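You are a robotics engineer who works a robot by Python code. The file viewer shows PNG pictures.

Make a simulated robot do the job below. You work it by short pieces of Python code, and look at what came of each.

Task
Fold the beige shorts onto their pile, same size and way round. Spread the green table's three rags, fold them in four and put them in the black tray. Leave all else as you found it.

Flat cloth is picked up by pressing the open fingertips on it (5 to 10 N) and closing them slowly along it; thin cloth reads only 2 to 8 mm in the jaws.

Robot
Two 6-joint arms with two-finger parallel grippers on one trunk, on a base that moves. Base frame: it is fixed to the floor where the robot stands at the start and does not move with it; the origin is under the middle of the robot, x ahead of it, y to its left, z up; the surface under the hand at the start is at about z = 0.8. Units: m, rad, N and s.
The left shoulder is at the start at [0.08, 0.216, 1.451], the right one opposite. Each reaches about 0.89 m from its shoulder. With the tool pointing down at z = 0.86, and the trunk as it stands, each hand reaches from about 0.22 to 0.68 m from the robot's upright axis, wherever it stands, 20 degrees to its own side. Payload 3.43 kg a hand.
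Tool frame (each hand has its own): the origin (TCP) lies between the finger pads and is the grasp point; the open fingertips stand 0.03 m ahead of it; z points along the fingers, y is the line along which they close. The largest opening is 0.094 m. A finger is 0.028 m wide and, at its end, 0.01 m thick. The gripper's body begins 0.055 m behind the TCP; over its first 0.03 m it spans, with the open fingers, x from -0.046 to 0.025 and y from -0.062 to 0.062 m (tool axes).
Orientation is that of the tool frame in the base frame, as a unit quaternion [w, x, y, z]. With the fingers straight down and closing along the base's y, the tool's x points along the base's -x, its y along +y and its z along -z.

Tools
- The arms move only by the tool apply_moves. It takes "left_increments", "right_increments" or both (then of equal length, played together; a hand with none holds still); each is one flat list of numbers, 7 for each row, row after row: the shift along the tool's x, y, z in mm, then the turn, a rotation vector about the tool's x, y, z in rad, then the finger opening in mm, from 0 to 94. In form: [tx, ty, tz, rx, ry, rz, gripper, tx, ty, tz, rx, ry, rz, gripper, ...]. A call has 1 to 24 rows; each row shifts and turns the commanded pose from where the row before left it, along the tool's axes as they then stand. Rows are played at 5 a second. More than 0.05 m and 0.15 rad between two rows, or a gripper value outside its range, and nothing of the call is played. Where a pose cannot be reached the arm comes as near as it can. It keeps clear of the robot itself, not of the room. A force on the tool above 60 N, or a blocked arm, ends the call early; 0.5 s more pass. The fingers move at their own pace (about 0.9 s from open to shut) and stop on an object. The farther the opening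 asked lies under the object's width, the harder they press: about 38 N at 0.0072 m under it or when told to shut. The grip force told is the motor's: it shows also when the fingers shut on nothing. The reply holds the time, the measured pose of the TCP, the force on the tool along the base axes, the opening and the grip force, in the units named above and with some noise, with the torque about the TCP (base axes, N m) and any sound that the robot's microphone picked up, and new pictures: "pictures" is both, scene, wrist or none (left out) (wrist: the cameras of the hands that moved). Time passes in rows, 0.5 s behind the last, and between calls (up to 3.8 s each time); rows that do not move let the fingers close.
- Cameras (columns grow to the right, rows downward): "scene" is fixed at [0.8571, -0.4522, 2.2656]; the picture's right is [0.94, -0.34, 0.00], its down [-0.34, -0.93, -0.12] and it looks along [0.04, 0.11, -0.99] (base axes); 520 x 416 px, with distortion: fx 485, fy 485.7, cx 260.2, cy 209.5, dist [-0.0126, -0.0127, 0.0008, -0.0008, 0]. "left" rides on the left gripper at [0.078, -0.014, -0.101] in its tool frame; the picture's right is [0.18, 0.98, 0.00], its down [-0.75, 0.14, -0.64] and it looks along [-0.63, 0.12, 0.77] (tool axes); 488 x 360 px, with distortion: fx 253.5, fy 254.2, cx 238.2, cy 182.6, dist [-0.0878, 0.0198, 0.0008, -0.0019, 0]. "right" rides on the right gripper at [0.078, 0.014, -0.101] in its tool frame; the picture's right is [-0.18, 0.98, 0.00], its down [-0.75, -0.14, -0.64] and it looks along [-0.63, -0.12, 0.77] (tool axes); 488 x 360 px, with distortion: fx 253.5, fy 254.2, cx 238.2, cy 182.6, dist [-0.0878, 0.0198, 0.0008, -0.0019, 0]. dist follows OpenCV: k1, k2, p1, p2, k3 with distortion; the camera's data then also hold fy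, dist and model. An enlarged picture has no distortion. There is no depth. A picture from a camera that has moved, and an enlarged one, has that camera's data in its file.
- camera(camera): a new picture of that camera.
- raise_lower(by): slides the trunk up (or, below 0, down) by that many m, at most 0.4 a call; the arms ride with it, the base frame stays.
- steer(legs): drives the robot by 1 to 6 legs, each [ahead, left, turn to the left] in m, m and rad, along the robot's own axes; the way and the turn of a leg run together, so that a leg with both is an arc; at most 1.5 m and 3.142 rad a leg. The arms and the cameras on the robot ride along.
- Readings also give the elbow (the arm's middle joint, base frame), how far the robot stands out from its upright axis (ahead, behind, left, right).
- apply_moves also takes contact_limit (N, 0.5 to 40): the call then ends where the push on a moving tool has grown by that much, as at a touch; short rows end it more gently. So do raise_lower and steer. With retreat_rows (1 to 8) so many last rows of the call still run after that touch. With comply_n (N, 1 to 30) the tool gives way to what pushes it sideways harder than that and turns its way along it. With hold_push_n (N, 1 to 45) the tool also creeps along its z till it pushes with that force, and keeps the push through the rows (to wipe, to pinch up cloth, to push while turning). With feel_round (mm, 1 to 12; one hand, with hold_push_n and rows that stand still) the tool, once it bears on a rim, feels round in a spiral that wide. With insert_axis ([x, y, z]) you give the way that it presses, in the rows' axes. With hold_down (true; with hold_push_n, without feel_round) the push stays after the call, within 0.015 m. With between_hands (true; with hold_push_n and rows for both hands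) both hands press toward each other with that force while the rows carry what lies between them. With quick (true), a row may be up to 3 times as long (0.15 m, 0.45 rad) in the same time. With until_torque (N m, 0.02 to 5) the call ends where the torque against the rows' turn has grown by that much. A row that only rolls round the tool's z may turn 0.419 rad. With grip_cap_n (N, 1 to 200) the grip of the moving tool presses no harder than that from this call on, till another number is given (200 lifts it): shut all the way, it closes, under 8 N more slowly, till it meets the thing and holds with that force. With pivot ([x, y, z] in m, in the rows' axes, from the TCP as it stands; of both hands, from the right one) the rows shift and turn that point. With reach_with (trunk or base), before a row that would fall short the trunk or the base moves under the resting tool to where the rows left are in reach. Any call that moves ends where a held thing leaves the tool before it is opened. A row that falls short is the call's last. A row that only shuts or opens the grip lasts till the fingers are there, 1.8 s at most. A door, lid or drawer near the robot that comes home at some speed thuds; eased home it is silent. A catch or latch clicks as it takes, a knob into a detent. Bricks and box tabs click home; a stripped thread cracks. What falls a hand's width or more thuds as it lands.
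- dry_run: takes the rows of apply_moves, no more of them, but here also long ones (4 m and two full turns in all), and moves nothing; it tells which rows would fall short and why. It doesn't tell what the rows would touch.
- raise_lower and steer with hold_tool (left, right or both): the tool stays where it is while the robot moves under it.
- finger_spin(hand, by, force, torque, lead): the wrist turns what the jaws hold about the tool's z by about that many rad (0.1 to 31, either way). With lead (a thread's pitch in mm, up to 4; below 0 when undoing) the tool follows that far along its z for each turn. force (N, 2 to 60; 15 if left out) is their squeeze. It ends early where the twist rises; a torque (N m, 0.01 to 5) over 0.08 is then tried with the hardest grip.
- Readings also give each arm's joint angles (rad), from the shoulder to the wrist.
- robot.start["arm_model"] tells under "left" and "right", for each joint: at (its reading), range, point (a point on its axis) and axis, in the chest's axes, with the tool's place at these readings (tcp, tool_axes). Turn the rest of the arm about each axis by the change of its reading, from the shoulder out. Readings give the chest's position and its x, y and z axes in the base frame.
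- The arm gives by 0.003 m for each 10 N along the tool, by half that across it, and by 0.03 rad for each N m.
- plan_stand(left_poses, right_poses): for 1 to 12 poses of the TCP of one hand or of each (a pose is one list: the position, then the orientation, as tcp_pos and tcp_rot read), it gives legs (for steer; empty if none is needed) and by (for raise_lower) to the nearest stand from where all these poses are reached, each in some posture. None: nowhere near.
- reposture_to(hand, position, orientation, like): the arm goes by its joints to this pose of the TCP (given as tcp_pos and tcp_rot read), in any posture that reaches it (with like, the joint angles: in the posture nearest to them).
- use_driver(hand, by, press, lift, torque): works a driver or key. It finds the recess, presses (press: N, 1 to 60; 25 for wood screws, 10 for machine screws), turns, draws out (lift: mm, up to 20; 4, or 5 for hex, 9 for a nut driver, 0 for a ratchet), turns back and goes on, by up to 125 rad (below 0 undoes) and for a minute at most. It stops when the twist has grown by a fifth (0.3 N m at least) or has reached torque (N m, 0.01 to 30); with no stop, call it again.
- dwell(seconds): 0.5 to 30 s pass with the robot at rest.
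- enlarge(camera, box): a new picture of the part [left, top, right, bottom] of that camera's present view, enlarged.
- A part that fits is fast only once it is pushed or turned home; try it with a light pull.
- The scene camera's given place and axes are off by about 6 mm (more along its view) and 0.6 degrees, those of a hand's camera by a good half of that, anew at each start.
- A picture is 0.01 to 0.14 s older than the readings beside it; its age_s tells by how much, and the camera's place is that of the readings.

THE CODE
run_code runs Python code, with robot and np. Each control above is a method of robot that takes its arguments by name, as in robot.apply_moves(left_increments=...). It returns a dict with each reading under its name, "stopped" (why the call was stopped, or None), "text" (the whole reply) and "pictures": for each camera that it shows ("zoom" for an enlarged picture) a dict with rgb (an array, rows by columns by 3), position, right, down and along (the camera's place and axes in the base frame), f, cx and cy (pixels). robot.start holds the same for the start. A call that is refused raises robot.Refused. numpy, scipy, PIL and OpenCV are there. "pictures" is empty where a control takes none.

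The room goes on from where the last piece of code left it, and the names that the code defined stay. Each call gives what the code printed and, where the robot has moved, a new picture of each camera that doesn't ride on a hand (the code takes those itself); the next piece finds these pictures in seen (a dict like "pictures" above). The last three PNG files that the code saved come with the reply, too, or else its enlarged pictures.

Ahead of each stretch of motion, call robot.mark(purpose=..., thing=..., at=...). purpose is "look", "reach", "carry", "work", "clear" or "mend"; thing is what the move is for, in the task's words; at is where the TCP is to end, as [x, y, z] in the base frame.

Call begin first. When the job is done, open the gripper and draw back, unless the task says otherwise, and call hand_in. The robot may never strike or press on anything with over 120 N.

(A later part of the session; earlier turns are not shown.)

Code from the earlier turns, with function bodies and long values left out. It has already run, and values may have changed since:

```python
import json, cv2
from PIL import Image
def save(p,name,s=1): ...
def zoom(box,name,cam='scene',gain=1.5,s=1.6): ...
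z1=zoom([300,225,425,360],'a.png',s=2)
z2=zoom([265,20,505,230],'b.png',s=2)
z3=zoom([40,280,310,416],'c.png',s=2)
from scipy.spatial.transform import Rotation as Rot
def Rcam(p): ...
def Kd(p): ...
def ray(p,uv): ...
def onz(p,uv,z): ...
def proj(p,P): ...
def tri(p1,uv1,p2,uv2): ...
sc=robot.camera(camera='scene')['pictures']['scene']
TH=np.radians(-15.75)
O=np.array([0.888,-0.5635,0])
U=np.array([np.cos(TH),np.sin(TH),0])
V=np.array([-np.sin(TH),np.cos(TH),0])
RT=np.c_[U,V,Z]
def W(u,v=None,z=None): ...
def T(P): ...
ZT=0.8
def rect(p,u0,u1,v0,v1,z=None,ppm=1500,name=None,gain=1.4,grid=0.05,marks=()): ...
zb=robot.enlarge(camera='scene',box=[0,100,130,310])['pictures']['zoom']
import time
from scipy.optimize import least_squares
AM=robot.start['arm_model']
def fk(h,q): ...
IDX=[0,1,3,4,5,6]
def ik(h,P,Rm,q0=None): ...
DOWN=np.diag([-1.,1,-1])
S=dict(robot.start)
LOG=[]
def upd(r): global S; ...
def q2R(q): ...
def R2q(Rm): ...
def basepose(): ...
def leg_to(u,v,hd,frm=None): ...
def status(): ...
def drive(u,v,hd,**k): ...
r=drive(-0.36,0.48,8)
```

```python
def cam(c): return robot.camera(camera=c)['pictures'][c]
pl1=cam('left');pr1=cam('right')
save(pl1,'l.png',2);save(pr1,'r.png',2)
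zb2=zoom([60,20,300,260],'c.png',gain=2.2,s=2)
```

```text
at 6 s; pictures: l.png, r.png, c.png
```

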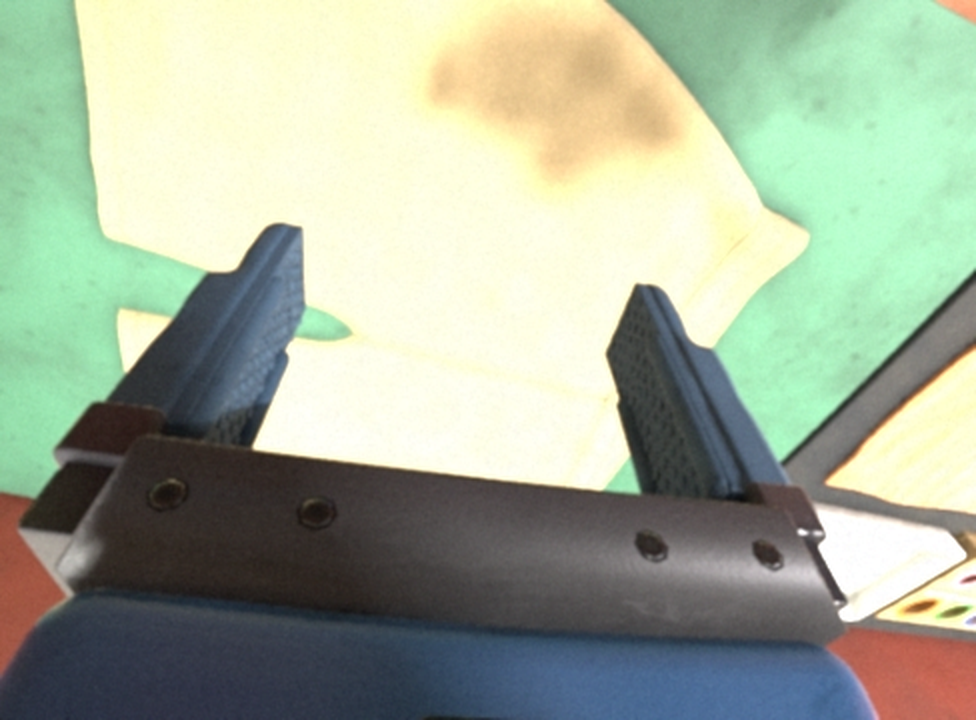

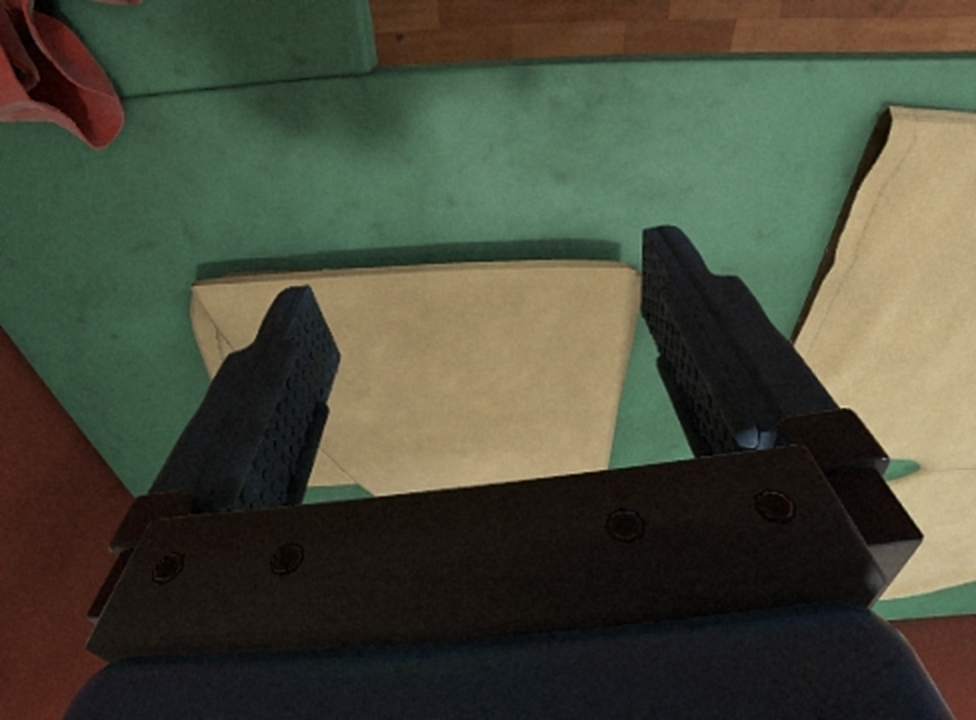

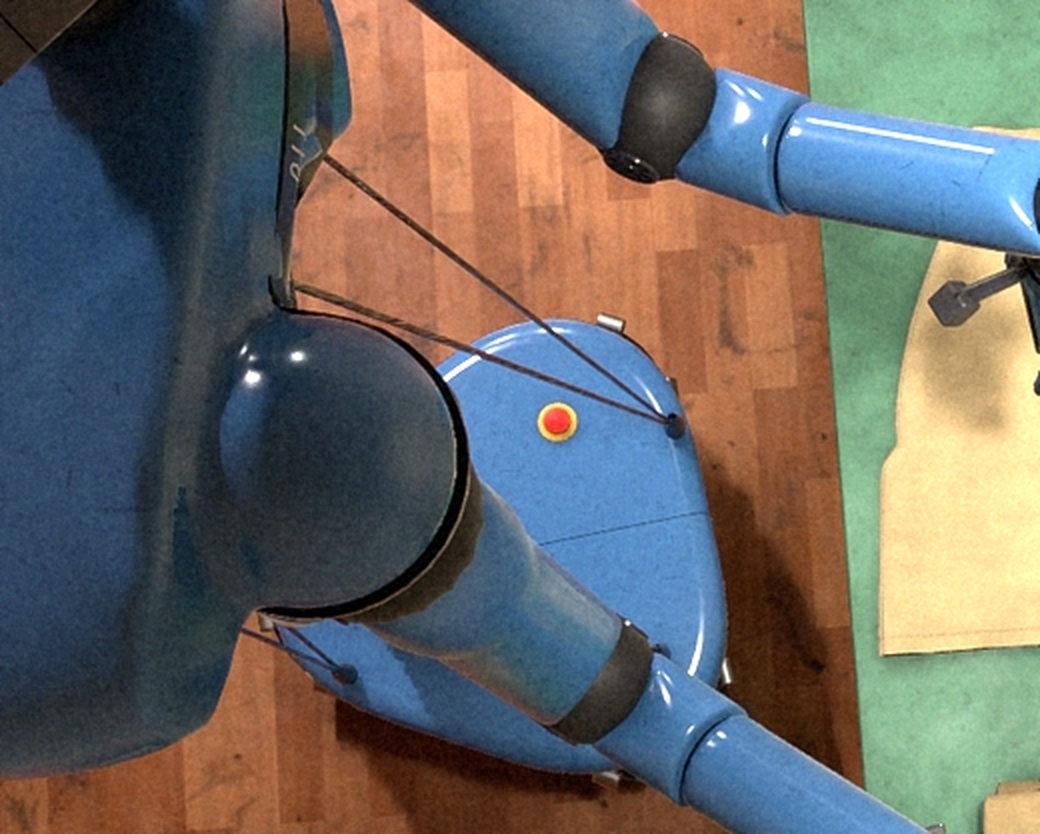

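```python
def plane(p,a,b,pose):
    x,y,h=pose; Rb=Rot.from_euler('z',h).as_matrix()
    v=ray(p,np.array([a,b])/2); n=np.cross(v[0],v[1]); n=Rb.T@n; o=Rb.T@(np.array(p['position'])-[x,y,0]); return n/np.linalg.norm(n),o
P0=(0.0003,-0.0002,0.0);P1=(0.664,0.0004,-0.1397)
for nm,a,b in (('a',((291,351),(0,307)),((672,425),(326,158))),('b',((291,351),(0,367)),((672,425),(295,286)))):
    n0,o0=plane(zb,*a,P0);n1,o1=plane(zb2,*b,P1)
    for z in (0.3,0.55,0.75,0.8,1.0,1.2):
        xy=np.linalg.solve(np.array([n0[:2],n1[:2]]),[n0@o0-n0[2]*z,n1@o1-n1[2]*z]); print(nm,z,xy.round(3))
print('inner corner',T(onz(pr1,(376/2,69/2),0.8)),T(onz(z3,(933/2,355/2),0.8)))
print('hem near corner',T(onz(pr1,(890/2,107/2),0.805)),T(onz(z2,(115/2,748/2),0.805)), T(tri(pr1,(890/2,107/2),z2,(115/2,748/2))[0]))
print('crotch',T(onz(pr1,(920/2,466/2),0.803)),T(onz(pl1,(353/2,334/2),0.803)),T(onz(z2,(495/2,487/2),0.803)),T(tri(pr1,(920/2,466/2),pl1,(353/2,334/2))[0]))
print('waist',T(onz(pl1,(809/2,235/2),0.803)),T(onz(z2,(221/2,148/2),0.803)))
print('hem in',T(onz(pl1,(103/2,235/2),0.803)),T(onz(z2,(476/2,723/2),0.803)))
print('pile',T(tri(pr1,(193/2,286/2),z1,(267/2,703/2))[0]),tri(pr1,(193/2,286/2),z1,(267/2,703/2))[1],T(tri(pr1,(636/2,268/2),z1,(220/2,150/2))[0]))
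zoom([60,90,340,200],'a.png',cam='right',gain=1.5,s=1.5);
```

```text
a 0.3 [0.194 0.132]
a 0.55 [0.143 0.131]
a 0.75 [0.103 0.131]
a 0.8 [0.093 0.131]
a 1.0 [0.052 0.13 ]
a 1.2 [0.011 0.129]
b 0.3 [0.187 0.126]
b 0.55 [0.139 0.093]
b 0.75 [0.1   0.066]
b 0.8 [0.09 0.06]
b 1.0 [0.052 0.033]
b 1.2 [0.013 0.006]
inner corner [ 0.01030265 -0.00796944  0.8       ] [-9.77853681e-04  4.86749247e-04  8.00000000e-01]
hem near corner [0.03467398 0.26370027 0.805     ] [0.02357544 0.26729153 0.805     ] [0.02926967 0.26593125 0.80391359]
crotch [0.34882961 0.44606786 0.803     ] [0.3529093  0.44860245 0.803     ] [0.33648631 0.4506744  0.803     ] [0.35267333 0.44887995 0.80149115]
waist [0.1573029  0.74912663 0.803     ] [0.14641319 0.7426932  0.803     ]
hem in [0.32040445 0.25484188 0.803     ] [0.30286023 0.26640232 0.803     ]
pile [ 0.1011439  -0.11958005  0.84868093] 0.002178059242150904 [0.10486493 0.13048202 0.84094897]
at 6 s; pictures: a.png
```

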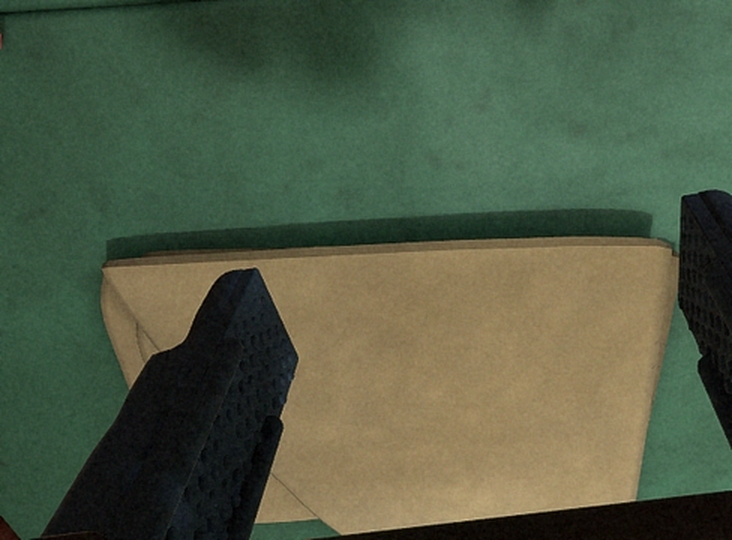

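```python
# scene camera correction (hand cameras agree on a small shift)
SH=0.012*U-0.004*V
cpos=np.array(sc['position']); a=W(0.2,0.3,0.8)-cpos; b=a+SH
RC=Rot.from_rotvec(np.cross(a,b)/np.linalg.norm(a)/np.linalg.norm(b)).as_matrix()
O=O+SH
def fix(p):
    p=dict(p)
    if np.linalg.norm(np.array(p['position'])-cpos)<0.01 and not p.get('fixed'):
        for k in('right','down','along'): p[k]=RC@np.array(p[k])
        p['fixed']=True
    return p
def cam(c): return fix(robot.camera(camera=c)['pictures'][c])
def enl(box,c='scene'): return fix(robot.enlarge(camera=c,box=[int(x) for x in box])['pictures']['zoom'])
def top(u0,u1,v0,v1,name='a.png',z=None,gain=1.4,grid=0.05,px=1000,marks=()):
    z=ZT if z is None else z
    s=cam('scene'); c=proj(s,W(np.array([[u0,v0,z],[u0,v1,z],[u1,v0,z],[u1,v1,z]])))
    box=[max(0,c[:,0].min()),max(0,c[:,1].min()),min(520,c[:,0].max()+1),min(416,c[:,1].max()+1)]
    p=enl(box); rect(p,u0,u1,v0,v1,z=z,ppm=px/max(u1-u0,v1-v0),name=name,gain=gain,grid=grid,marks=marks); return p
sc0,zpile,zshorts,zrags=fix(sc),fix(z1),fix(z2),fix(z3)
def ori(f,tilt=0,az=None):
    az=np.radians(f if az is None else az)
    return Rot.from_rotvec(-np.radians(tilt)*np.array([-np.sin(az),np.cos(az),0])).as_matrix()@Rot.from_euler('z',f,degrees=True).as_matrix()@DOWN
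# poses are (tip position in table axes, R in table axes, opening mm)
def cur(h):
    Rm=RT.T@q2R(S[h+'_tcp_rot']); return (T(S[h+'_tcp_pos'])+0.03*Rm[:,2],Rm,GR[h])
GR={'left':94.,'right':94.}
def to_chest(pose,base,zc):
    Rb=Rot.from_euler('z',base[2],degrees=True).as_matrix()
    return Rb.T@(pose[0]-0.03*pose[1][:,2]-np.array([base[0],base[1],zc])), Rb.T@pose[1]
def chk(h,poses,base=None,zc=None,q=None,pr=True):
    base=basepose() if base is None else base; zc=S['chest position'][2] if zc is None else zc
    q=S[h+'_joint angles'] if q is None else q; worst=0; out=[]
    rg=np.array(AM[h]['range'])[IDX]
    for i,p in enumerate(poses):
        qn,e=ik(h,*to_chest(p,base,zc),q); dq=np.abs(qn-q).max(); q=qn
        mg=np.minimum(q[IDX]-rg[:,0],rg[:,1]-q[IDX]); pts=fk(h,q)[2]
        Rb=Rot.from_euler('z',base[2],degrees=True).as_matrix(); el=Rb@pts[3]+[base[0],base[1],zc]
        out.append((e,mg.min(),dq,el[2]))
        if pr: print(h[0],i,np.round(p[0],3),'err %.4f'%e,'q',np.round(q[IDX],2),'mg %.2f'%mg.min(),'elb',np.round(el,2))
    return np.array(out),q
dR=np.array([1,-1,0])/2**.5; dL=np.array([1,1,0])/2**.5
cR=np.array([0.649,0.267,0.803]); cL=np.array([0.534,0.743,0.803])
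for base in [(-0.17,0.47,10),(-0.17,0.5,13),(-0.16,0.47,13)]:
  for zc in (1.3,1.34):
    for tl in (15,22):
        a,qa=chk('right',[(cR-0.033*dR+0.008*dL,ori(45,tl),44)],base,zc,pr=False)
        b,qb=chk('left',[(cL-0.033*dL+0.008*dR,ori(-45,tl),44)],base,zc,pr=False)
        print(base,zc,tl,np.round(a[0,0],3),np.round(qa[IDX],2),np.round(b[0,0],3),np.round(qb[IDX],2))
```

```text
(-0.17, 0.47, 10) 1.3 15 0.01 [ 0.2   1.07  0.22  0.21 -1.08 -0.89] 0.0 [-0.07  0.82  0.72  0.21 -1.37 -0.91]
(-0.17, 0.47, 10) 1.3 22 0.0 [ 0.24  1.03  0.26  0.33 -1.05 -0.98] 0.0 [-0.04  0.74  0.84  0.31 -1.35 -0.96]
(-0.17, 0.47, 10) 1.34 15 0.023 [ 0.2   1.01  0.22  0.22 -0.98 -0.9 ] 0.0 [-0.07  0.9   0.43  0.22 -1.17 -0.96]
(-0.17, 0.47, 10) 1.34 22 0.014 [ 0.23  0.99  0.22  0.34 -0.93 -1.  ] 0.0 [-0.04  0.78  0.63  0.33 -1.19 -1.01]
(-0.17, 0.5, 13) 1.3 15 0.004 [ 0.31  1.06  0.22  0.22 -1.11 -0.95] 0.0 [-0.18  0.88  0.6   0.2  -1.3  -0.87]
(-0.17, 0.5, 13) 1.3 22 0.0 [ 0.35  0.92  0.49  0.32 -1.18 -1.  ] 0.0 [-0.15  0.78  0.76  0.3  -1.3  -0.91]
(-0.17, 0.5, 13) 1.34 15 0.017 [ 0.31  1.01  0.22  0.23 -1.01 -0.96] 0.004 [-0.18  1.    0.22  0.22 -1.04 -0.93]
(-0.17, 0.5, 13) 1.34 22 0.009 [ 0.35  0.99  0.22  0.36 -0.96 -1.07] 0.0 [-0.15  0.84  0.51  0.32 -1.11 -0.98]
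(-0.16, 0.47, 13) 1.3 15 0.0 [ 0.27  0.94  0.47  0.2  -1.24 -0.88] 0.0 [-0.13  0.83  0.7   0.21 -1.36 -0.91]
(-0.16, 0.47, 13) 1.3 22 0.0 [ 0.3   0.82  0.68  0.3  -1.26 -0.92] 0.0 [-0.09  0.74  0.82  0.31 -1.34 -0.96]
(-0.16, 0.47, 13) 1.34 15 0.009 [ 0.27  1.    0.22  0.22 -1.02 -0.92] 0.0 [-0.13  0.92  0.38  0.22 -1.14 -0.96]
(-0.16, 0.47, 13) 1.34 22 0.0 [ 0.3   0.95  0.28  0.34 -1.01 -1.01] 0.0 [-0.09  0.79  0.61  0.33 -1.18 -1.01]
at 6 s; pictures: none, as the robot has not moved
```

```python
from scipy.interpolate import PchipInterpolator, CubicSpline
from scipy.spatial.transform import RotationSpline
def P(u,v,z,Rm,g): return (np.array([u,v,z],float),Rm,float(g))
def dense(wps,ts=None,N=400):
    if ts is None:
        d=[max(np.linalg.norm(b[0]-a[0]),0.3*Rot.from_matrix(a[1].T@b[1]).magnitude(),abs(a[2]-b[2])*1e-3,1e-4) for a,b in zip(wps,wps[1:])]
        ts=np.r_[0,np.cumsum(d)]
    ts=np.array(ts,float)/ts[-1]
    pos=PchipInterpolator(ts,np.array([w[0] for w in wps])); g=PchipInterpolator(ts,[w[2] for w in wps])
    rv=[np.zeros(3)]
    qs=Rot.from_matrix([w[1] for w in wps]).as_quat()
    for i in range(1,len(qs)):
        if qs[i]@qs[i-1]<0: qs[i]*=-1
    qq=PchipInterpolator(ts,qs)
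    return lambda s:(pos(s),Rot.from_quat(qq(s)).as_matrix(),float(np.clip(g(s),0,94)))
def tcp(p): return p[0]-0.03*p[1][:,2]
def plan(wp,step=0.04,rstep=0.13,ts=None,ramp=2.0,gstep=20):
    # wp: hand -> waypoints (the start included); returns hand -> poses, one per row
    fs={h:dense(w,ts) for h,w in wp.items()}; ss=np.linspace(0,1,201); cost=np.zeros(200)
    for h,f in fs.items():
        ps=[f(s) for s in ss]
        c=[max(max(np.linalg.norm(tcp(b)-tcp(a)),np.linalg.norm(b[0]-a[0]))/step,Rot.from_matrix(a[1].T@b[1]).magnitude()/rstep,abs(a[2]-b[2])/gstep) for a,b in zip(ps,ps[1:])]
        cost=np.maximum(cost,c)
    C=np.r_[0,np.cumsum(cost+1e-9)]; n=max(1,int(np.ceil(C[-1])))
    while True:
        k=np.arange(n)+0.5; w=np.minimum(1,np.minimum(k+.3,n-k+.3)/ramp)
        if w.sum()>=C[-1]: break
        n+=1
    sv=np.interp(np.cumsum(w)/w.sum()*C[-1],C,ss)
    return {h:[f(s) for s in sv] for h,f in fs.items()}
def rows(p0,poses):
    out=[]; a=p0
    for b in poses:
        out+=list(1000*a[1].T@(tcp(b)-tcp(a)))+list(Rot.from_matrix(a[1].T@b[1]).as_rotvec())+[b[2]]; a=b
    return [round(float(x),5) for x in out]
def play(tr,pictures='none',**k):
    n=len(next(iter(tr.values()))); nc=int(np.ceil(n/24)); m=int(np.ceil(n/nc)); st={h:cur(h) for h in tr}
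    for i in range(0,n,m):
        kw={h+'_increments':rows(st[h],p[i:i+m]) for h,p in tr.items()}
        r=upd(robot.apply_moves(**kw,pictures=pictures,**k))
        for h,p in tr.items(): st[h]=p[i:i+m][-1]; GR[h]=st[h][2]
        if r['stopped']: print('STOPPED',r['stopped']); break
    ex=[l for l in r['text'].split('\n') if l.split(':')[0] not in robot.start]
    if ex: print('  >>',ex)
    return r
def mk(step=0.04,rstep=0.13,ts=None,ramp=2.0,gstep=20,**wp):
    return plan({h:[cur(h)]+list(w) for h,w in wp.items()},step,rstep,ts,ramp,gstep)
def test(tr,base=None,zc=None,dry=True):
    for h,p in tr.items():
        o,q=chk(h,p,base,zc,pr=False); print(h,len(p),'rows; ik err %.4f margin %.2f dq %.2f elbow z %.2f'%(o[:,0].max(),o[:,1].min(),o[:,2].max(),o[:,3].min()),'bad',np.where(o[:,0]>0.002)[0].tolist(),'q',np.round(q[IDX],2))
    if dry and base is None and zc is None:
        n=len(next(iter(tr.values()))); k=int(np.ceil(n/24))
        print(robot.dry_run(**{h+'_increments':rows(cur(h),p[::-1][::k][::-1]) for h,p in tr.items()})['text'])
def mark(purpose,thing,pose):
    p=tcp(pose) if isinstance(pose,tuple) else np.array(pose,float)
    robot.mark(purpose=purpose,thing=thing,at=[round(float(x),4) for x in W(p)])
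gR=(cR-0.034*dR+0.007*dL,ori(45,18),46.); gL=(cL-0.034*dL+0.007*dR,ori(-45,18),46.)
def up(p,dz,g=None): return (p[0]+[0,0,dz],p[1],p[2] if g is None else float(g))
mark('reach','beige shorts',gR)
r=drive(-0.168,0.48,13); status()
tr=mk(right=[up(gR,0.20)],left=[up(gL,0.20)]); test(tr)
```

```text
t 8.5 stopped None base [-0.165  0.481 13.   ] chest z 1.4505
left tcp [0.3642 0.5389 1.0379] z [-0. -0. -1.] y [-0.22  0.97 -0.  ] F [ 0.6  0.1 -0.3] w 0.094 gf 0.1 q [-0.56  0.54  0.    1.41  0.   -1.96  0.55] elb [0.07 0.64 1.16]
right tcp [0.2911 0.0803 0.9849] z [-0. -0. -1.] y [-0.22  0.97 -0.  ] F [-1.2  1.3 -1.1] w 0.094 gf 0.1 q [ 0.79  0.13  0.    1.86  0.   -1.99 -0.79] elb [0.03 0.24 1.1 ]
right 12 rows; ik err 0.0000 margin 0.03 dq 0.18 elbow z 1.10 bad [] q [ 0.3   0.86  0.77  0.24 -1.43 -0.87]
left 12 rows; ik err 0.0000 margin 0.07 dq 0.14 elbow z 1.16 bad [] q [-0.13  0.79  0.92  0.24 -1.5  -0.87]
every row is in reach
at 8 s; pictures: scene
```

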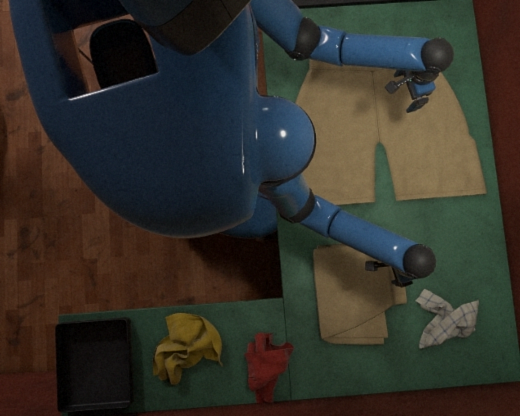

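```python
play(tr)
r=upd(robot.raise_lower(by=-0.15)); print(r['stopped']); status()
def hv(h,name=None,marks=(),s=2,gain=1.0):
    p=cam(h); im=cv2.resize(np.clip(p['rgb']*float(gain),0,255).astype(np.uint8),None,fx=s,fy=s,interpolation=cv2.INTER_CUBIC)
    for m in marks:
        uv=(proj(p,W(np.array(m,float)))[0]+.5)*s-.5; cv2.drawMarker(im,(int(uv[0]),int(uv[1])),(255,0,255),cv2.MARKER_CROSS,14,1)
    Image.fromarray(im).save(name or h[0]+'.png'); return p
def px(p,x,y,z=None,s=2): return np.round(T(onz(p,((x+.5)/s-.5,(y+.5)/s-.5),ZT if z is None else z)),4)
pl=hv('left',marks=[cL]);pr=hv('right',marks=[cR])
```

```text
>> ["left joints allow a turn about the tool's z of: [2.094, -3.84]", "right joints allow a turn about the tool's z of: [3.84, -2.094]"]
None
t 14.1 stopped None base [-0.168  0.481 13.   ] chest z 1.301
left tcp [0.5059 0.7203 0.884 ] z [ 0.22 -0.22 -0.95] y [0.71 0.71 0.  ] F [ 0.5  0.5 -0.6] w 0.0476 gf 0.0 q [-0.13  0.78  0.    0.94  0.24 -1.52 -0.87] elb [0.14 0.73 1.07]
right tcp [0.6203 0.2894 0.8842] z [ 0.22  0.22 -0.95] y [-0.71  0.71 -0.  ] F [1.2 0.3 0.4] w 0.0452 gf 0.0 q [ 0.3   0.85  0.    0.8   0.24 -1.44 -0.86] elb [0.26 0.27 1.09]
at 14 s; pictures: scene, l.png, r.png
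```

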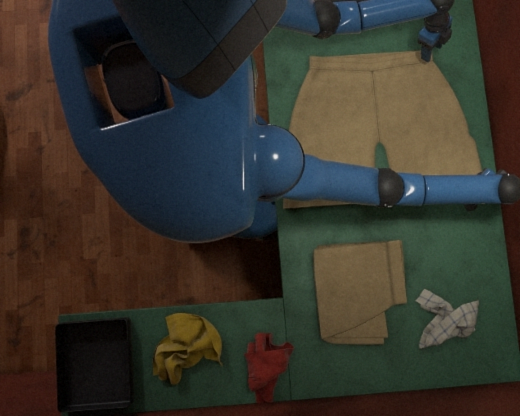

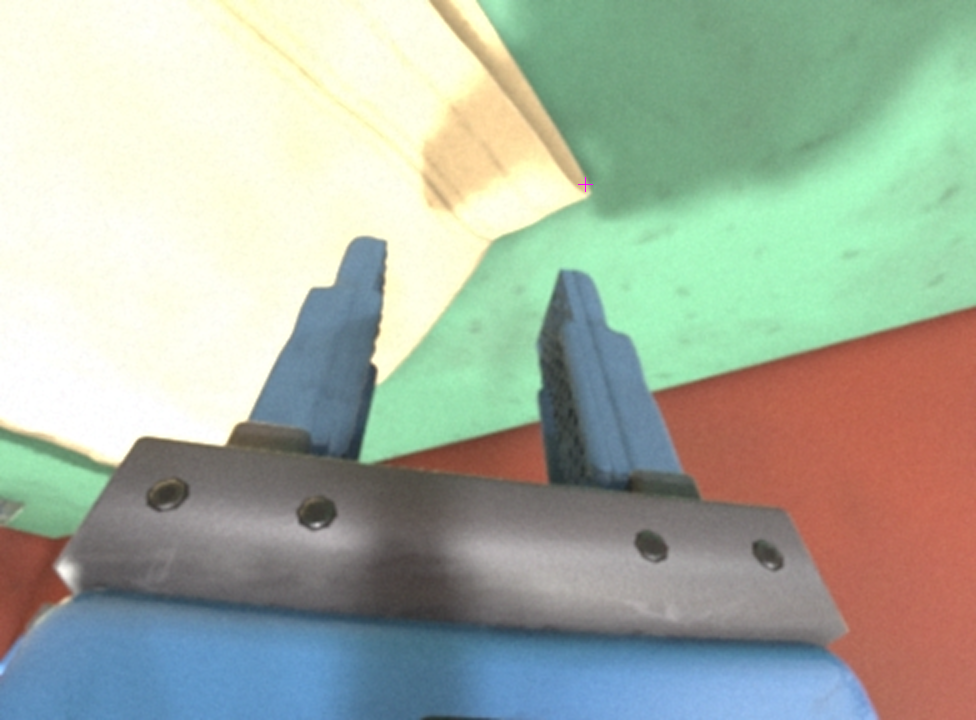

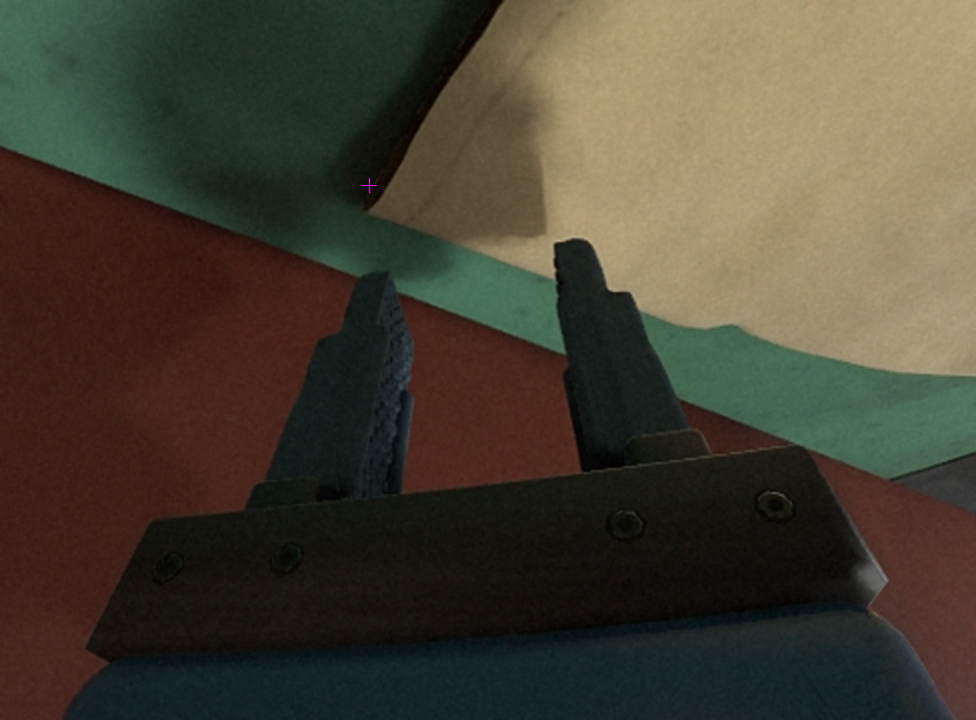

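```python
for z in (0.80,0.805,0.81,0.815): print(z,px(pr,367,210,z),px(pl,591,192,z),px(pl,492,240,z))
print(T(tri(pr,(183.3,104.7),zshorts,(921/2,689/2))[0]),T(tri(pl,(295.2,95.7),zshorts,(702/2,117/2))[0]),T(tri(pl,(245.7,119.7),zshorts,(709/2,167/2))[0]))
print(px(zshorts,921,689),px(zshorts,702,117),px(zshorts,709,167))
# wall edge
print([px(pr,x,y,z) for x,y in((2,147),(350,275),(760,432)) for z in (0.8,0.81)])
print([px(pl,x,y,z) for x,y in((365,463),(974,310)) for z in (0.8,0.81)])
zoom([130,40,330,200],'a.png',cam='right',gain=1.6,s=1.5);
```

```text
0.8 [0.6624 0.2718 0.8   ] [0.5403 0.7426 0.8   ] [0.5412 0.6979 0.8   ]
0.805 [0.6583 0.2703 0.805 ] [0.5365 0.744  0.805 ] [0.5374 0.7007 0.805 ]
0.81 [0.6542 0.2688 0.81  ] [0.5326 0.7453 0.81  ] [0.5335 0.7035 0.81  ]
0.815 [0.6501 0.2673 0.815 ] [0.5288 0.7467 0.815 ] [0.5296 0.7063 0.815 ]
[0.63817149 0.26368334 0.82902304] [0.53676588 0.74255369 0.80167195] [0.53676794 0.69959408 0.80312185]
[0.6518 0.2679 0.8   ] [0.5352 0.7426 0.8   ] [0.536  0.7005 0.8   ]
[array([0.6998, 0.1536, 0.8   ]), array([0.6892, 0.1582, 0.81  ]), array([0.6998, 0.2808, 0.8   ]), array([0.6892, 0.2772, 0.81  ]), array([0.7004, 0.6309, 0.8   ]), array([0.6898, 0.6049, 0.81  ])]
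[array([0.697 , 0.4642, 0.8   ]), array([0.6792, 0.4849, 0.81  ]), array([0.6962, 0.8734, 0.8   ]), array([0.6784, 0.8677, 0.81  ])]
at 14 s; pictures: a.png
```

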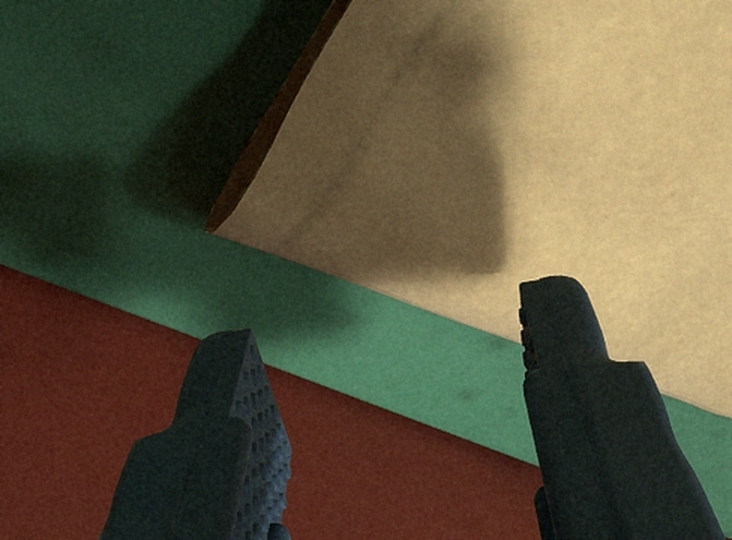

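```python
cR=np.array([0.656,0.270,0.808]); cL=np.array([0.537,0.743,0.808])
gR=(cR-0.034*dR+0.008*dL,ori(45,18),46.); gL=(cL-0.034*dL+0.008*dR,ori(-45,18),46.)
def back(p,d,g=None): return (p[0]-d*p[1][:,2],p[1],p[2] if g is None else float(g))
tr=mk(step=0.02,right=[back(gR,0.012)],left=[back(gL,0.012)]); test(tr)
play(tr); status()
def press(hands,n=5,F=7):
    r=upd(robot.apply_moves(**{h+'_increments':[0,0,0,0,0,0,GR[h]]*n for h in hands},hold_push_n=F,pictures='none'))
    print('  >>',[l for l in r['text'].split('\n') if l.split(':')[0] not in robot.start and 'joints allow' not in l]); return r
press(['left','right'],6); status()
print(cur('left')[0],cur('right')[0])
pl=hv('left',marks=[cL]);pr=hv('right',marks=[cR],gain=1.5)
```

```text
right 4 rows; ik err 0.0000 margin 0.45 dq 0.11 elbow z 1.09 bad [] q [ 0.3   0.95  0.49  0.25 -1.24 -0.91]
left 4 rows; ik err 0.0000 margin 0.52 dq 0.06 elbow z 1.07 bad [] q [-0.13  0.81  0.76  0.25 -1.38 -0.91]
every row is in reach
  >> ["left joints allow a turn about the tool's z of: [2.094, -3.84]", "right joints allow a turn about the tool's z of: [3.84, -2.094]"]
t 15.3 stopped None base [-0.168  0.481 13.   ] chest z 1.301
left tcp [0.5089 0.7225 0.8467] z [ 0.22 -0.22 -0.95] y [0.71 0.71 0.  ] F [0.1 0.2 0.2] w 0.0476 gf 0.1 q [-0.13  0.8   0.    0.79  0.24 -1.39 -0.9 ] elb [0.15 0.74 1.07]
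right tcp [0.6283 0.2901 0.8476] z [ 0.22  0.22 -0.95] y [-0.71  0.71 -0.  ] F [ 0.4  0.6 -0.8] w 0.0452 gf 0.0 q [ 0.29  0.93  0.    0.53  0.25 -1.25 -0.9 ] elb [0.27 0.27 1.11]
  >> ['left_mean force: [-0.58, 0.5, 1.01]', 'right_mean force: [0.67, 0.0, 0.85]', 'right hand out of reach, approached as far as the arm can: row 5 (row 5: the arm is stretched; short by 0.0 m and 0.0 rad)']
t 17.0 stopped None base [-0.168  0.481 13.   ] chest z 1.301
left tcp [0.5116 0.7203 0.8361] z [ 0.22 -0.22 -0.95] y [ 0.71  0.71 -0.  ] F [-0.7  0.2  2.8] w 0.0429 gf 0.6 q [-0.13  0.82  0.    0.71  0.25 -1.33 -0.92] elb [0.15 0.74 1.08]
right tcp [0.631  0.2931 0.8354] z [ 0.22  0.22 -0.95] y [-0.71  0.71 -0.  ] F [ 0.8 -0.2  2.5] w 0.0452 gf 0.0 q [ 0.29  1.01  0.    0.32  0.26 -1.13 -0.93] elb [0.29 0.27 1.14]
[0.51825457 0.71362553 0.80762051] [0.63765444 0.29960281 0.80689   ]
at 17 s; pictures: scene, l.png, r.png
```

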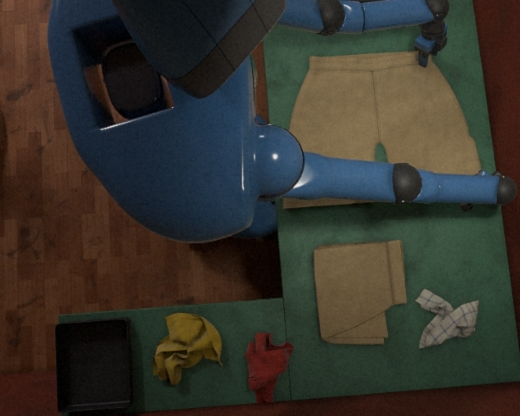

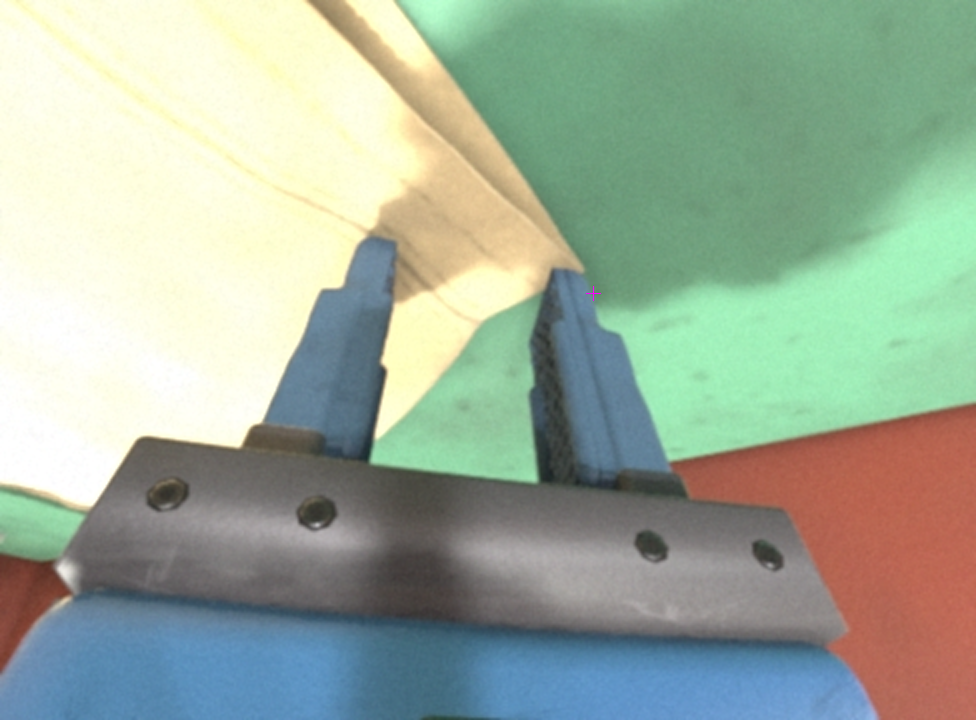

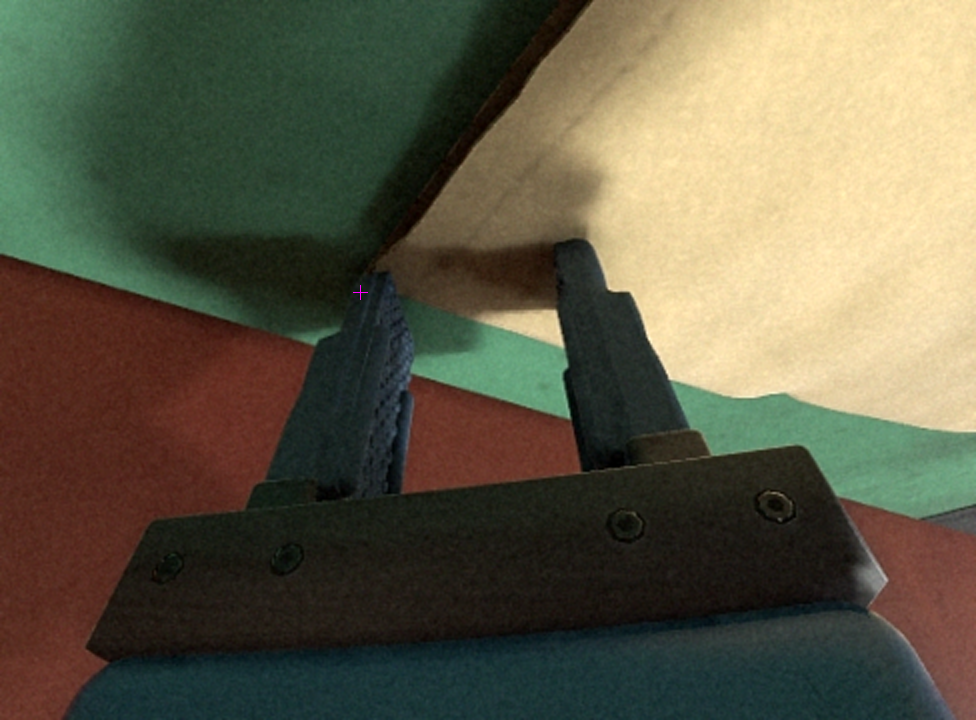

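```python
def pinch(fixed,n=7,F=7,pre=0,post=3,first=0.0):
    # fixed: hand -> +1/-1 (the finger on that side of tool y stays), 0 both move
    kw={}
    for h,sg in fixed.items():
        g0=GR[h]; rw=[0,0,0,0,0,0,g0]*pre
        for i in range(n): rw+=[0,sg*g0/2/n,first if i==0 else 0,0,0,0,g0*(1-(i+1)/n)]
        rw+=[0,0,0,0,0,0,0]*post; kw[h+'_increments']=rw; GR[h]=0.
    r=upd(robot.apply_moves(**kw,hold_push_n=F,pictures='none'))
    print('  >>',r['stopped'],[l for l in r['text'].split('\n') if l.split(':')[0] not in robot.start and 'joints allow' not in l]); return r
mark('work','beige shorts',gR)
pinch({'right':+1,'left':-1},first=1.0); status()
print(cur('left')[0],cur('right')[0])
pl=hv('left');pr=hv('right',gain=1.5)
```

```text
>> None ['left_mean force: [1.19, 0.71, 6.85]', 'right_mean force: [2.0, -1.19, 6.8]']
t 19.3 stopped None base [-0.168  0.481 13.   ] chest z 1.3011
left tcp [0.4961 0.7034 0.8356] z [ 0.22 -0.22 -0.95] y [0.7  0.71 0.  ] F [1.  1.1 6.9] w 0.0038 gf 35.5 q [-0.16  0.74  0.    0.86  0.24 -1.39 -0.87] elb [0.13 0.73 1.06]
right tcp [0.6163 0.3099 0.8351] z [ 0.23  0.22 -0.95] y [-0.71  0.71 -0.01] F [ 2.2 -0.7  7.6] w 0.0029 gf 37.7 q [ 0.26  0.86  0.    0.62  0.24 -1.27 -0.87] elb [0.26 0.28 1.09]
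[0.50278622 0.69689434 0.80707598] [0.6231041  0.31645585 0.80660569]
at 19 s; pictures: scene, l.png, r.png
```

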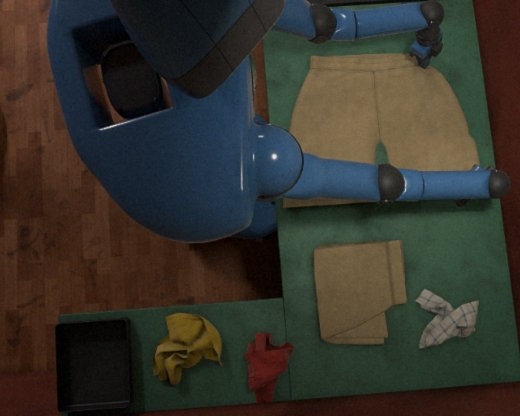

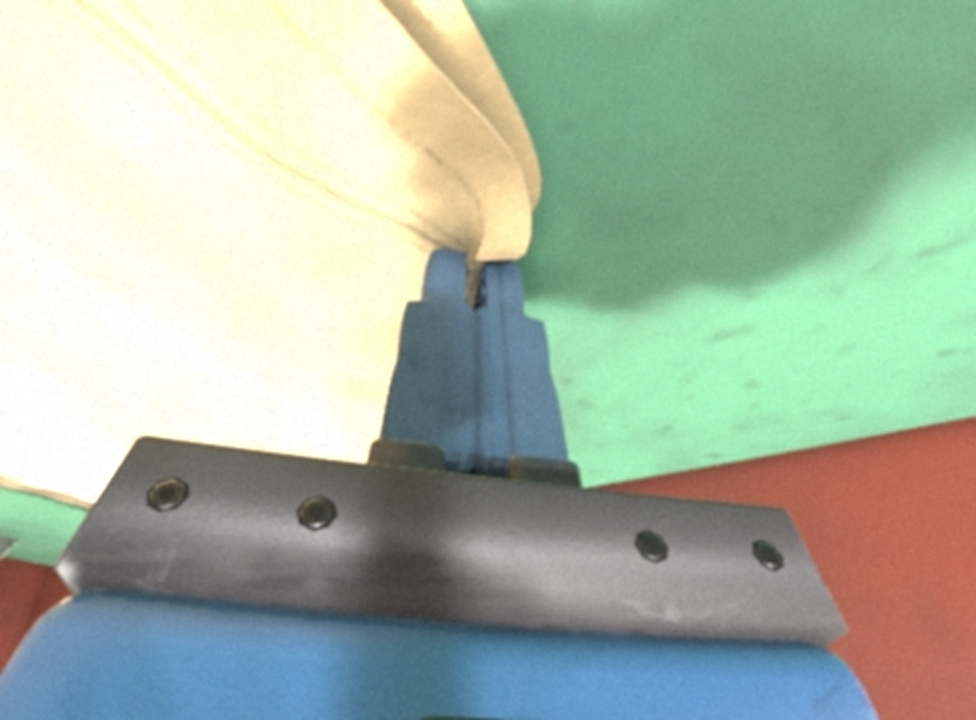

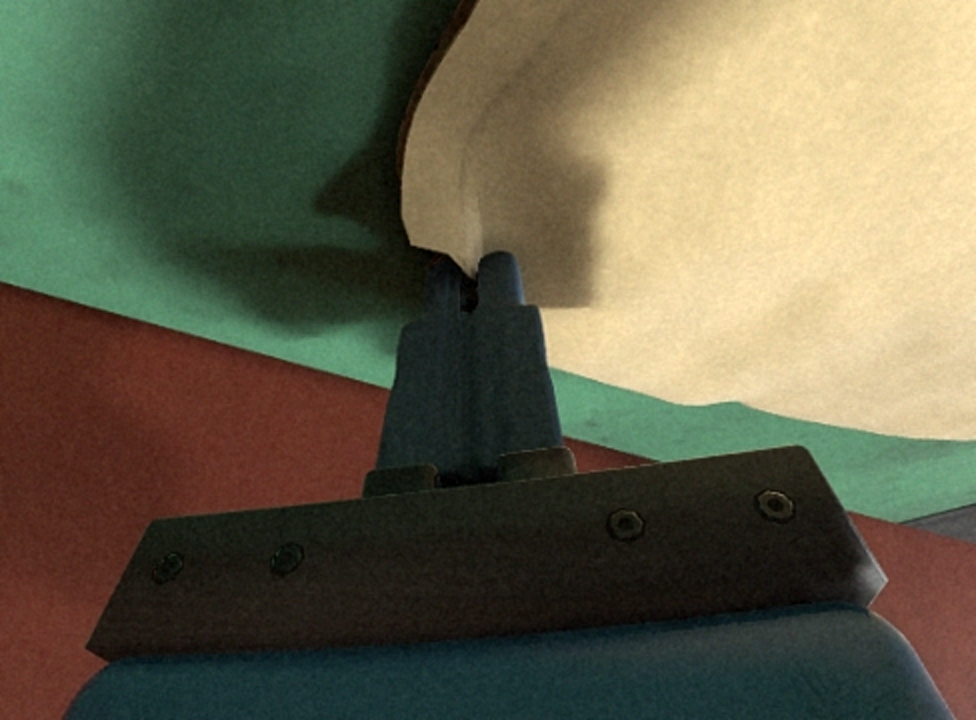

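```python
ZT=0.801; uf=0.339
R1=[P(uf+0.262,0.316,0.875,ori(48,22,35),0),P(uf+0.19,0.316,0.97,ori(56,30,20),0),P(uf+0.09,0.316,1.025,ori(65,36,10),0)]
L1=[P(uf+0.155,0.697,0.842,ori(-48,22,-35),0),P(uf+0.128,0.697,0.887,ori(-56,28,-20),0),P(uf+0.09,0.697,0.917,ori(-65,30,-10),0)]
tr1=mk(step=0.03,right=R1,left=L1,ts=[0,1,2.4,3.8]); test(tr1)
def sh(p,du=0,dv=0,dz=0): return (p[0]+[du,dv,dz],p[1],p[2])
R2=[P(uf-0.19,0.315,0.965,ori(78,36,15),0),P(uf-0.26,0.314,0.875,ori(86,35,20),0),P(0.056,0.314,0.822,ori(90,35,20),0)]
L2=[P(uf-0.125,0.697,0.887,ori(-76,32,-15),0),P(uf-0.15,0.697,0.85,ori(-86,34,-20),0),P(0.179,0.697,0.822,ori(-90,35,-20),0)]
for bu,hd in((0.18,13),(0.2,13)):
  tr2=plan({'right':[sh(R1[-1],-bu)]+R2,'left':[sh(L1[-1],-bu)]+L2},step=0.03,ts=[0,1.4,2.8,3.8])
  for h in tr2:
    o,q=chk(h,tr1[h],pr=False); chk(h,tr2[h][::2],(-0.168-bu,0.481,hd),1.30,q=q)
```

```text
right 12 rows; ik err 0.0000 margin 0.04 dq 0.21 elbow z 0.96 bad [] q [ 0.22  0.28  2.31  0.1  -1.97 -1.05]
left 12 rows; ik err 0.0000 margin 0.37 dq 0.11 elbow z 0.98 bad [] q [-0.21  0.37  1.78  0.1  -1.64 -1.12]
every row is in reach
r 0 [0.239 0.316 1.021] err 0.0000 q [ 0.22  0.26  2.34  0.11 -1.97 -1.08] mg 0.04 elb [-0.09  0.29  0.96]
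r 1 [0.193 0.315 0.997] err 0.0000 q [ 0.24  0.1   2.45  0.15 -1.93 -1.18] mg 0.08 elb [-0.15  0.29  0.94]
r 2 [0.149 0.315 0.965] err 0.0000 q [ 0.27 -0.09  2.53  0.18 -1.83 -1.3 ] mg 0.04 elb [-0.22  0.29  0.94]
r 3 [0.112 0.314 0.925] err 0.0000 q [ 0.3  -0.28  2.54  0.22 -1.67 -1.42] mg 0.02 elb [-0.29  0.29  0.94]
r 4 [0.081 0.314 0.879] err 0.0000 q [ 0.34 -0.44  2.49  0.26 -1.5  -1.56] mg 0.07 elb [-0.34  0.3   0.96]
r 5 [0.059 0.314 0.832] err 0.0000 q [ 0.37 -0.55  2.41  0.28 -1.31 -1.69] mg 0.16 elb [-0.38  0.31  0.97]
l 0 [0.245 0.697 0.915] err 0.0000 q [-0.21  0.36  1.79  0.1  -1.63 -1.14] mg 0.37 elb [-0.16  0.71  0.97]
l 1 [0.229 0.697 0.902] err 0.0000 q [-0.19  0.3   1.84  0.13 -1.61 -1.23] mg 0.40 elb [-0.18  0.71  0.96]
l 2 [0.214 0.697 0.887] err 0.0000 q [-0.18  0.24  1.87  0.16 -1.57 -1.33] mg 0.44 elb [-0.2   0.72  0.96]
l 3 [0.201 0.697 0.87 ] err 0.0000 q [-0.16  0.18  1.88  0.2  -1.52 -1.44] mg 0.49 elb [-0.22  0.72  0.95]
l 4 [0.19  0.697 0.852] err 0.0000 q [-0.14  0.13  1.88  0.24 -1.46 -1.54] mg 0.54 elb [-0.24  0.72  0.95]
l 5 [0.181 0.697 0.828] err 0.0000 q [-0.14  0.08  1.86  0.25 -1.38 -1.63] mg 0.62 elb [-0.25  0.72  0.94]
r 0 [0.219 0.316 1.019] err 0.0000 q [ 0.22  0.25  2.34  0.11 -1.96 -1.08] mg 0.04 elb [-0.12  0.29  0.96]
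r 1 [0.175 0.315 0.988] err 0.0000 q [ 0.25  0.08  2.44  0.16 -1.9  -1.22] mg 0.11 elb [-0.18  0.29  0.94]
r 2 [0.134 0.315 0.949] err 0.0000 q [ 0.28 -0.11  2.49  0.19 -1.77 -1.34] mg 0.08 elb [-0.24  0.29  0.94]
r 3 [0.098 0.314 0.905] err 0.0000 q [ 0.31 -0.29  2.48  0.23 -1.61 -1.47] mg 0.09 elb [-0.31  0.29  0.94]
r 4 [0.069 0.314 0.856] err 0.0000 q [ 0.34 -0.44  2.42  0.27 -1.43 -1.61] mg 0.15 elb [-0.36  0.3   0.96]
r 5 [0.056 0.314 0.822] err 0.0000 q [ 0.35 -0.51  2.35  0.27 -1.29 -1.69] mg 0.22 elb [-0.38  0.31  0.97]
l 0 [0.228 0.697 0.914] err 0.0000 q [-0.21  0.36  1.78  0.1  -1.63 -1.15] mg 0.38 elb [-0.17  0.71  0.97]
l 1 [0.22  0.697 0.898] err 0.0000 q [-0.19  0.32  1.79  0.14 -1.58 -1.26] mg 0.43 elb [-0.19  0.71  0.97]
l 2 [0.21  0.697 0.88 ] err 0.0000 q [-0.17  0.27  1.8   0.18 -1.53 -1.38] mg 0.48 elb [-0.21  0.72  0.96]
l 3 [0.197 0.697 0.863] err 0.0000 q [-0.16  0.21  1.81  0.22 -1.48 -1.48] mg 0.53 elb [-0.23  0.72  0.95]
l 4 [0.185 0.697 0.841] err 0.0000 q [-0.14  0.16  1.8   0.25 -1.41 -1.58] mg 0.59 elb [-0.25  0.72  0.95]
l 5 [0.179 0.697 0.822] err 0.0000 q [-0.14  0.12  1.78  0.25 -1.35 -1.64] mg 0.66 elb [-0.26  0.72  0.94]
at 19 s; pictures: scene
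```

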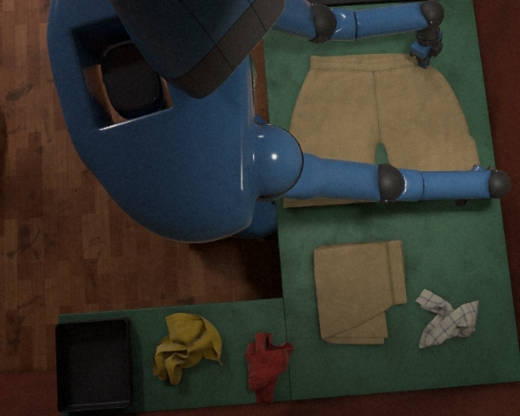

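```python
def play(tr,pictures='none',**k):
    n=len(next(iter(tr.values()))); nc=int(np.ceil(n/24)); m=int(np.ceil(n/nc)); st={h:cur(h) for h in tr}
    for i in range(0,n,m):
        kw={h+'_increments':rows(st[h],p[i:i+m]) for h,p in tr.items()}
        r=upd(robot.apply_moves(**kw,pictures=pictures,**k))
        for h,p in tr.items(): st[h]=p[i:i+m][-1]; GR[h]=st[h][2]
        ex=[l for l in r['text'].split('\n') if l.split(':')[0] not in robot.start and 'joints allow' not in l]
        if ex: print('  >>',ex)
        if r['stopped']: print('STOPPED',r['stopped']); break
    return r
mark('work','beige shorts',R2[-1])
r=play(tr1); status()
if not r['stopped'] and S['left_gripper_width']>0.0015 and S['right_gripper_width']>0.0015:
    b=basepose(); r=drive(b[0]-0.19,b[1],13); print(r['stopped']); status()
pl=hv('left');pr=hv('right',gain=1.5); top(-0.05,0.7,0.2,0.85);
```

```text
t 22.9 stopped None base [-0.168  0.481 13.   ] chest z 1.301
left tcp [0.4156 0.6997 0.9392] z [ 0.49 -0.09 -0.87] y [0.8  0.44 0.41] F [-1.8  0.3 -1.3] w 0.0035 gf 34.1 q [-0.2   0.37  0.    1.78  0.1  -1.63 -1.13] elb [0.03 0.71 0.98]
right tcp [0.4122 0.3133 1.0445] z [ 0.57  0.11 -0.81] y [-0.76  0.45 -0.47] F [ 1.3  0.3 -1.4] w 0.0029 gf 37.9 q [ 0.22  0.28  0.    2.3   0.11 -1.96 -1.05] elb [0.09 0.29 0.96]
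None
t 25.2 stopped None base [-0.358  0.484 13.057] chest z 1.301
left tcp [0.2237 0.7008 0.9395] z [ 0.49 -0.09 -0.87] y [0.8  0.44 0.41] F [-0.9 -0.1 -0.4] w 0.0035 gf 34.5 q [-0.2   0.37  0.    1.78  0.1  -1.63 -1.13] elb [-0.16  0.71  0.98]
right tcp [0.2214 0.3143 1.0448] z [ 0.57  0.11 -0.81] y [-0.76  0.45 -0.47] F [ 1.   1.7 -0.7] w 0.0029 gf 37.8 q [ 0.22  0.28  0.    2.3   0.11 -1.96 -1.05] elb [-0.1   0.29  0.96]
at 26 s; pictures: scene, l.png, r.png, a.png
```

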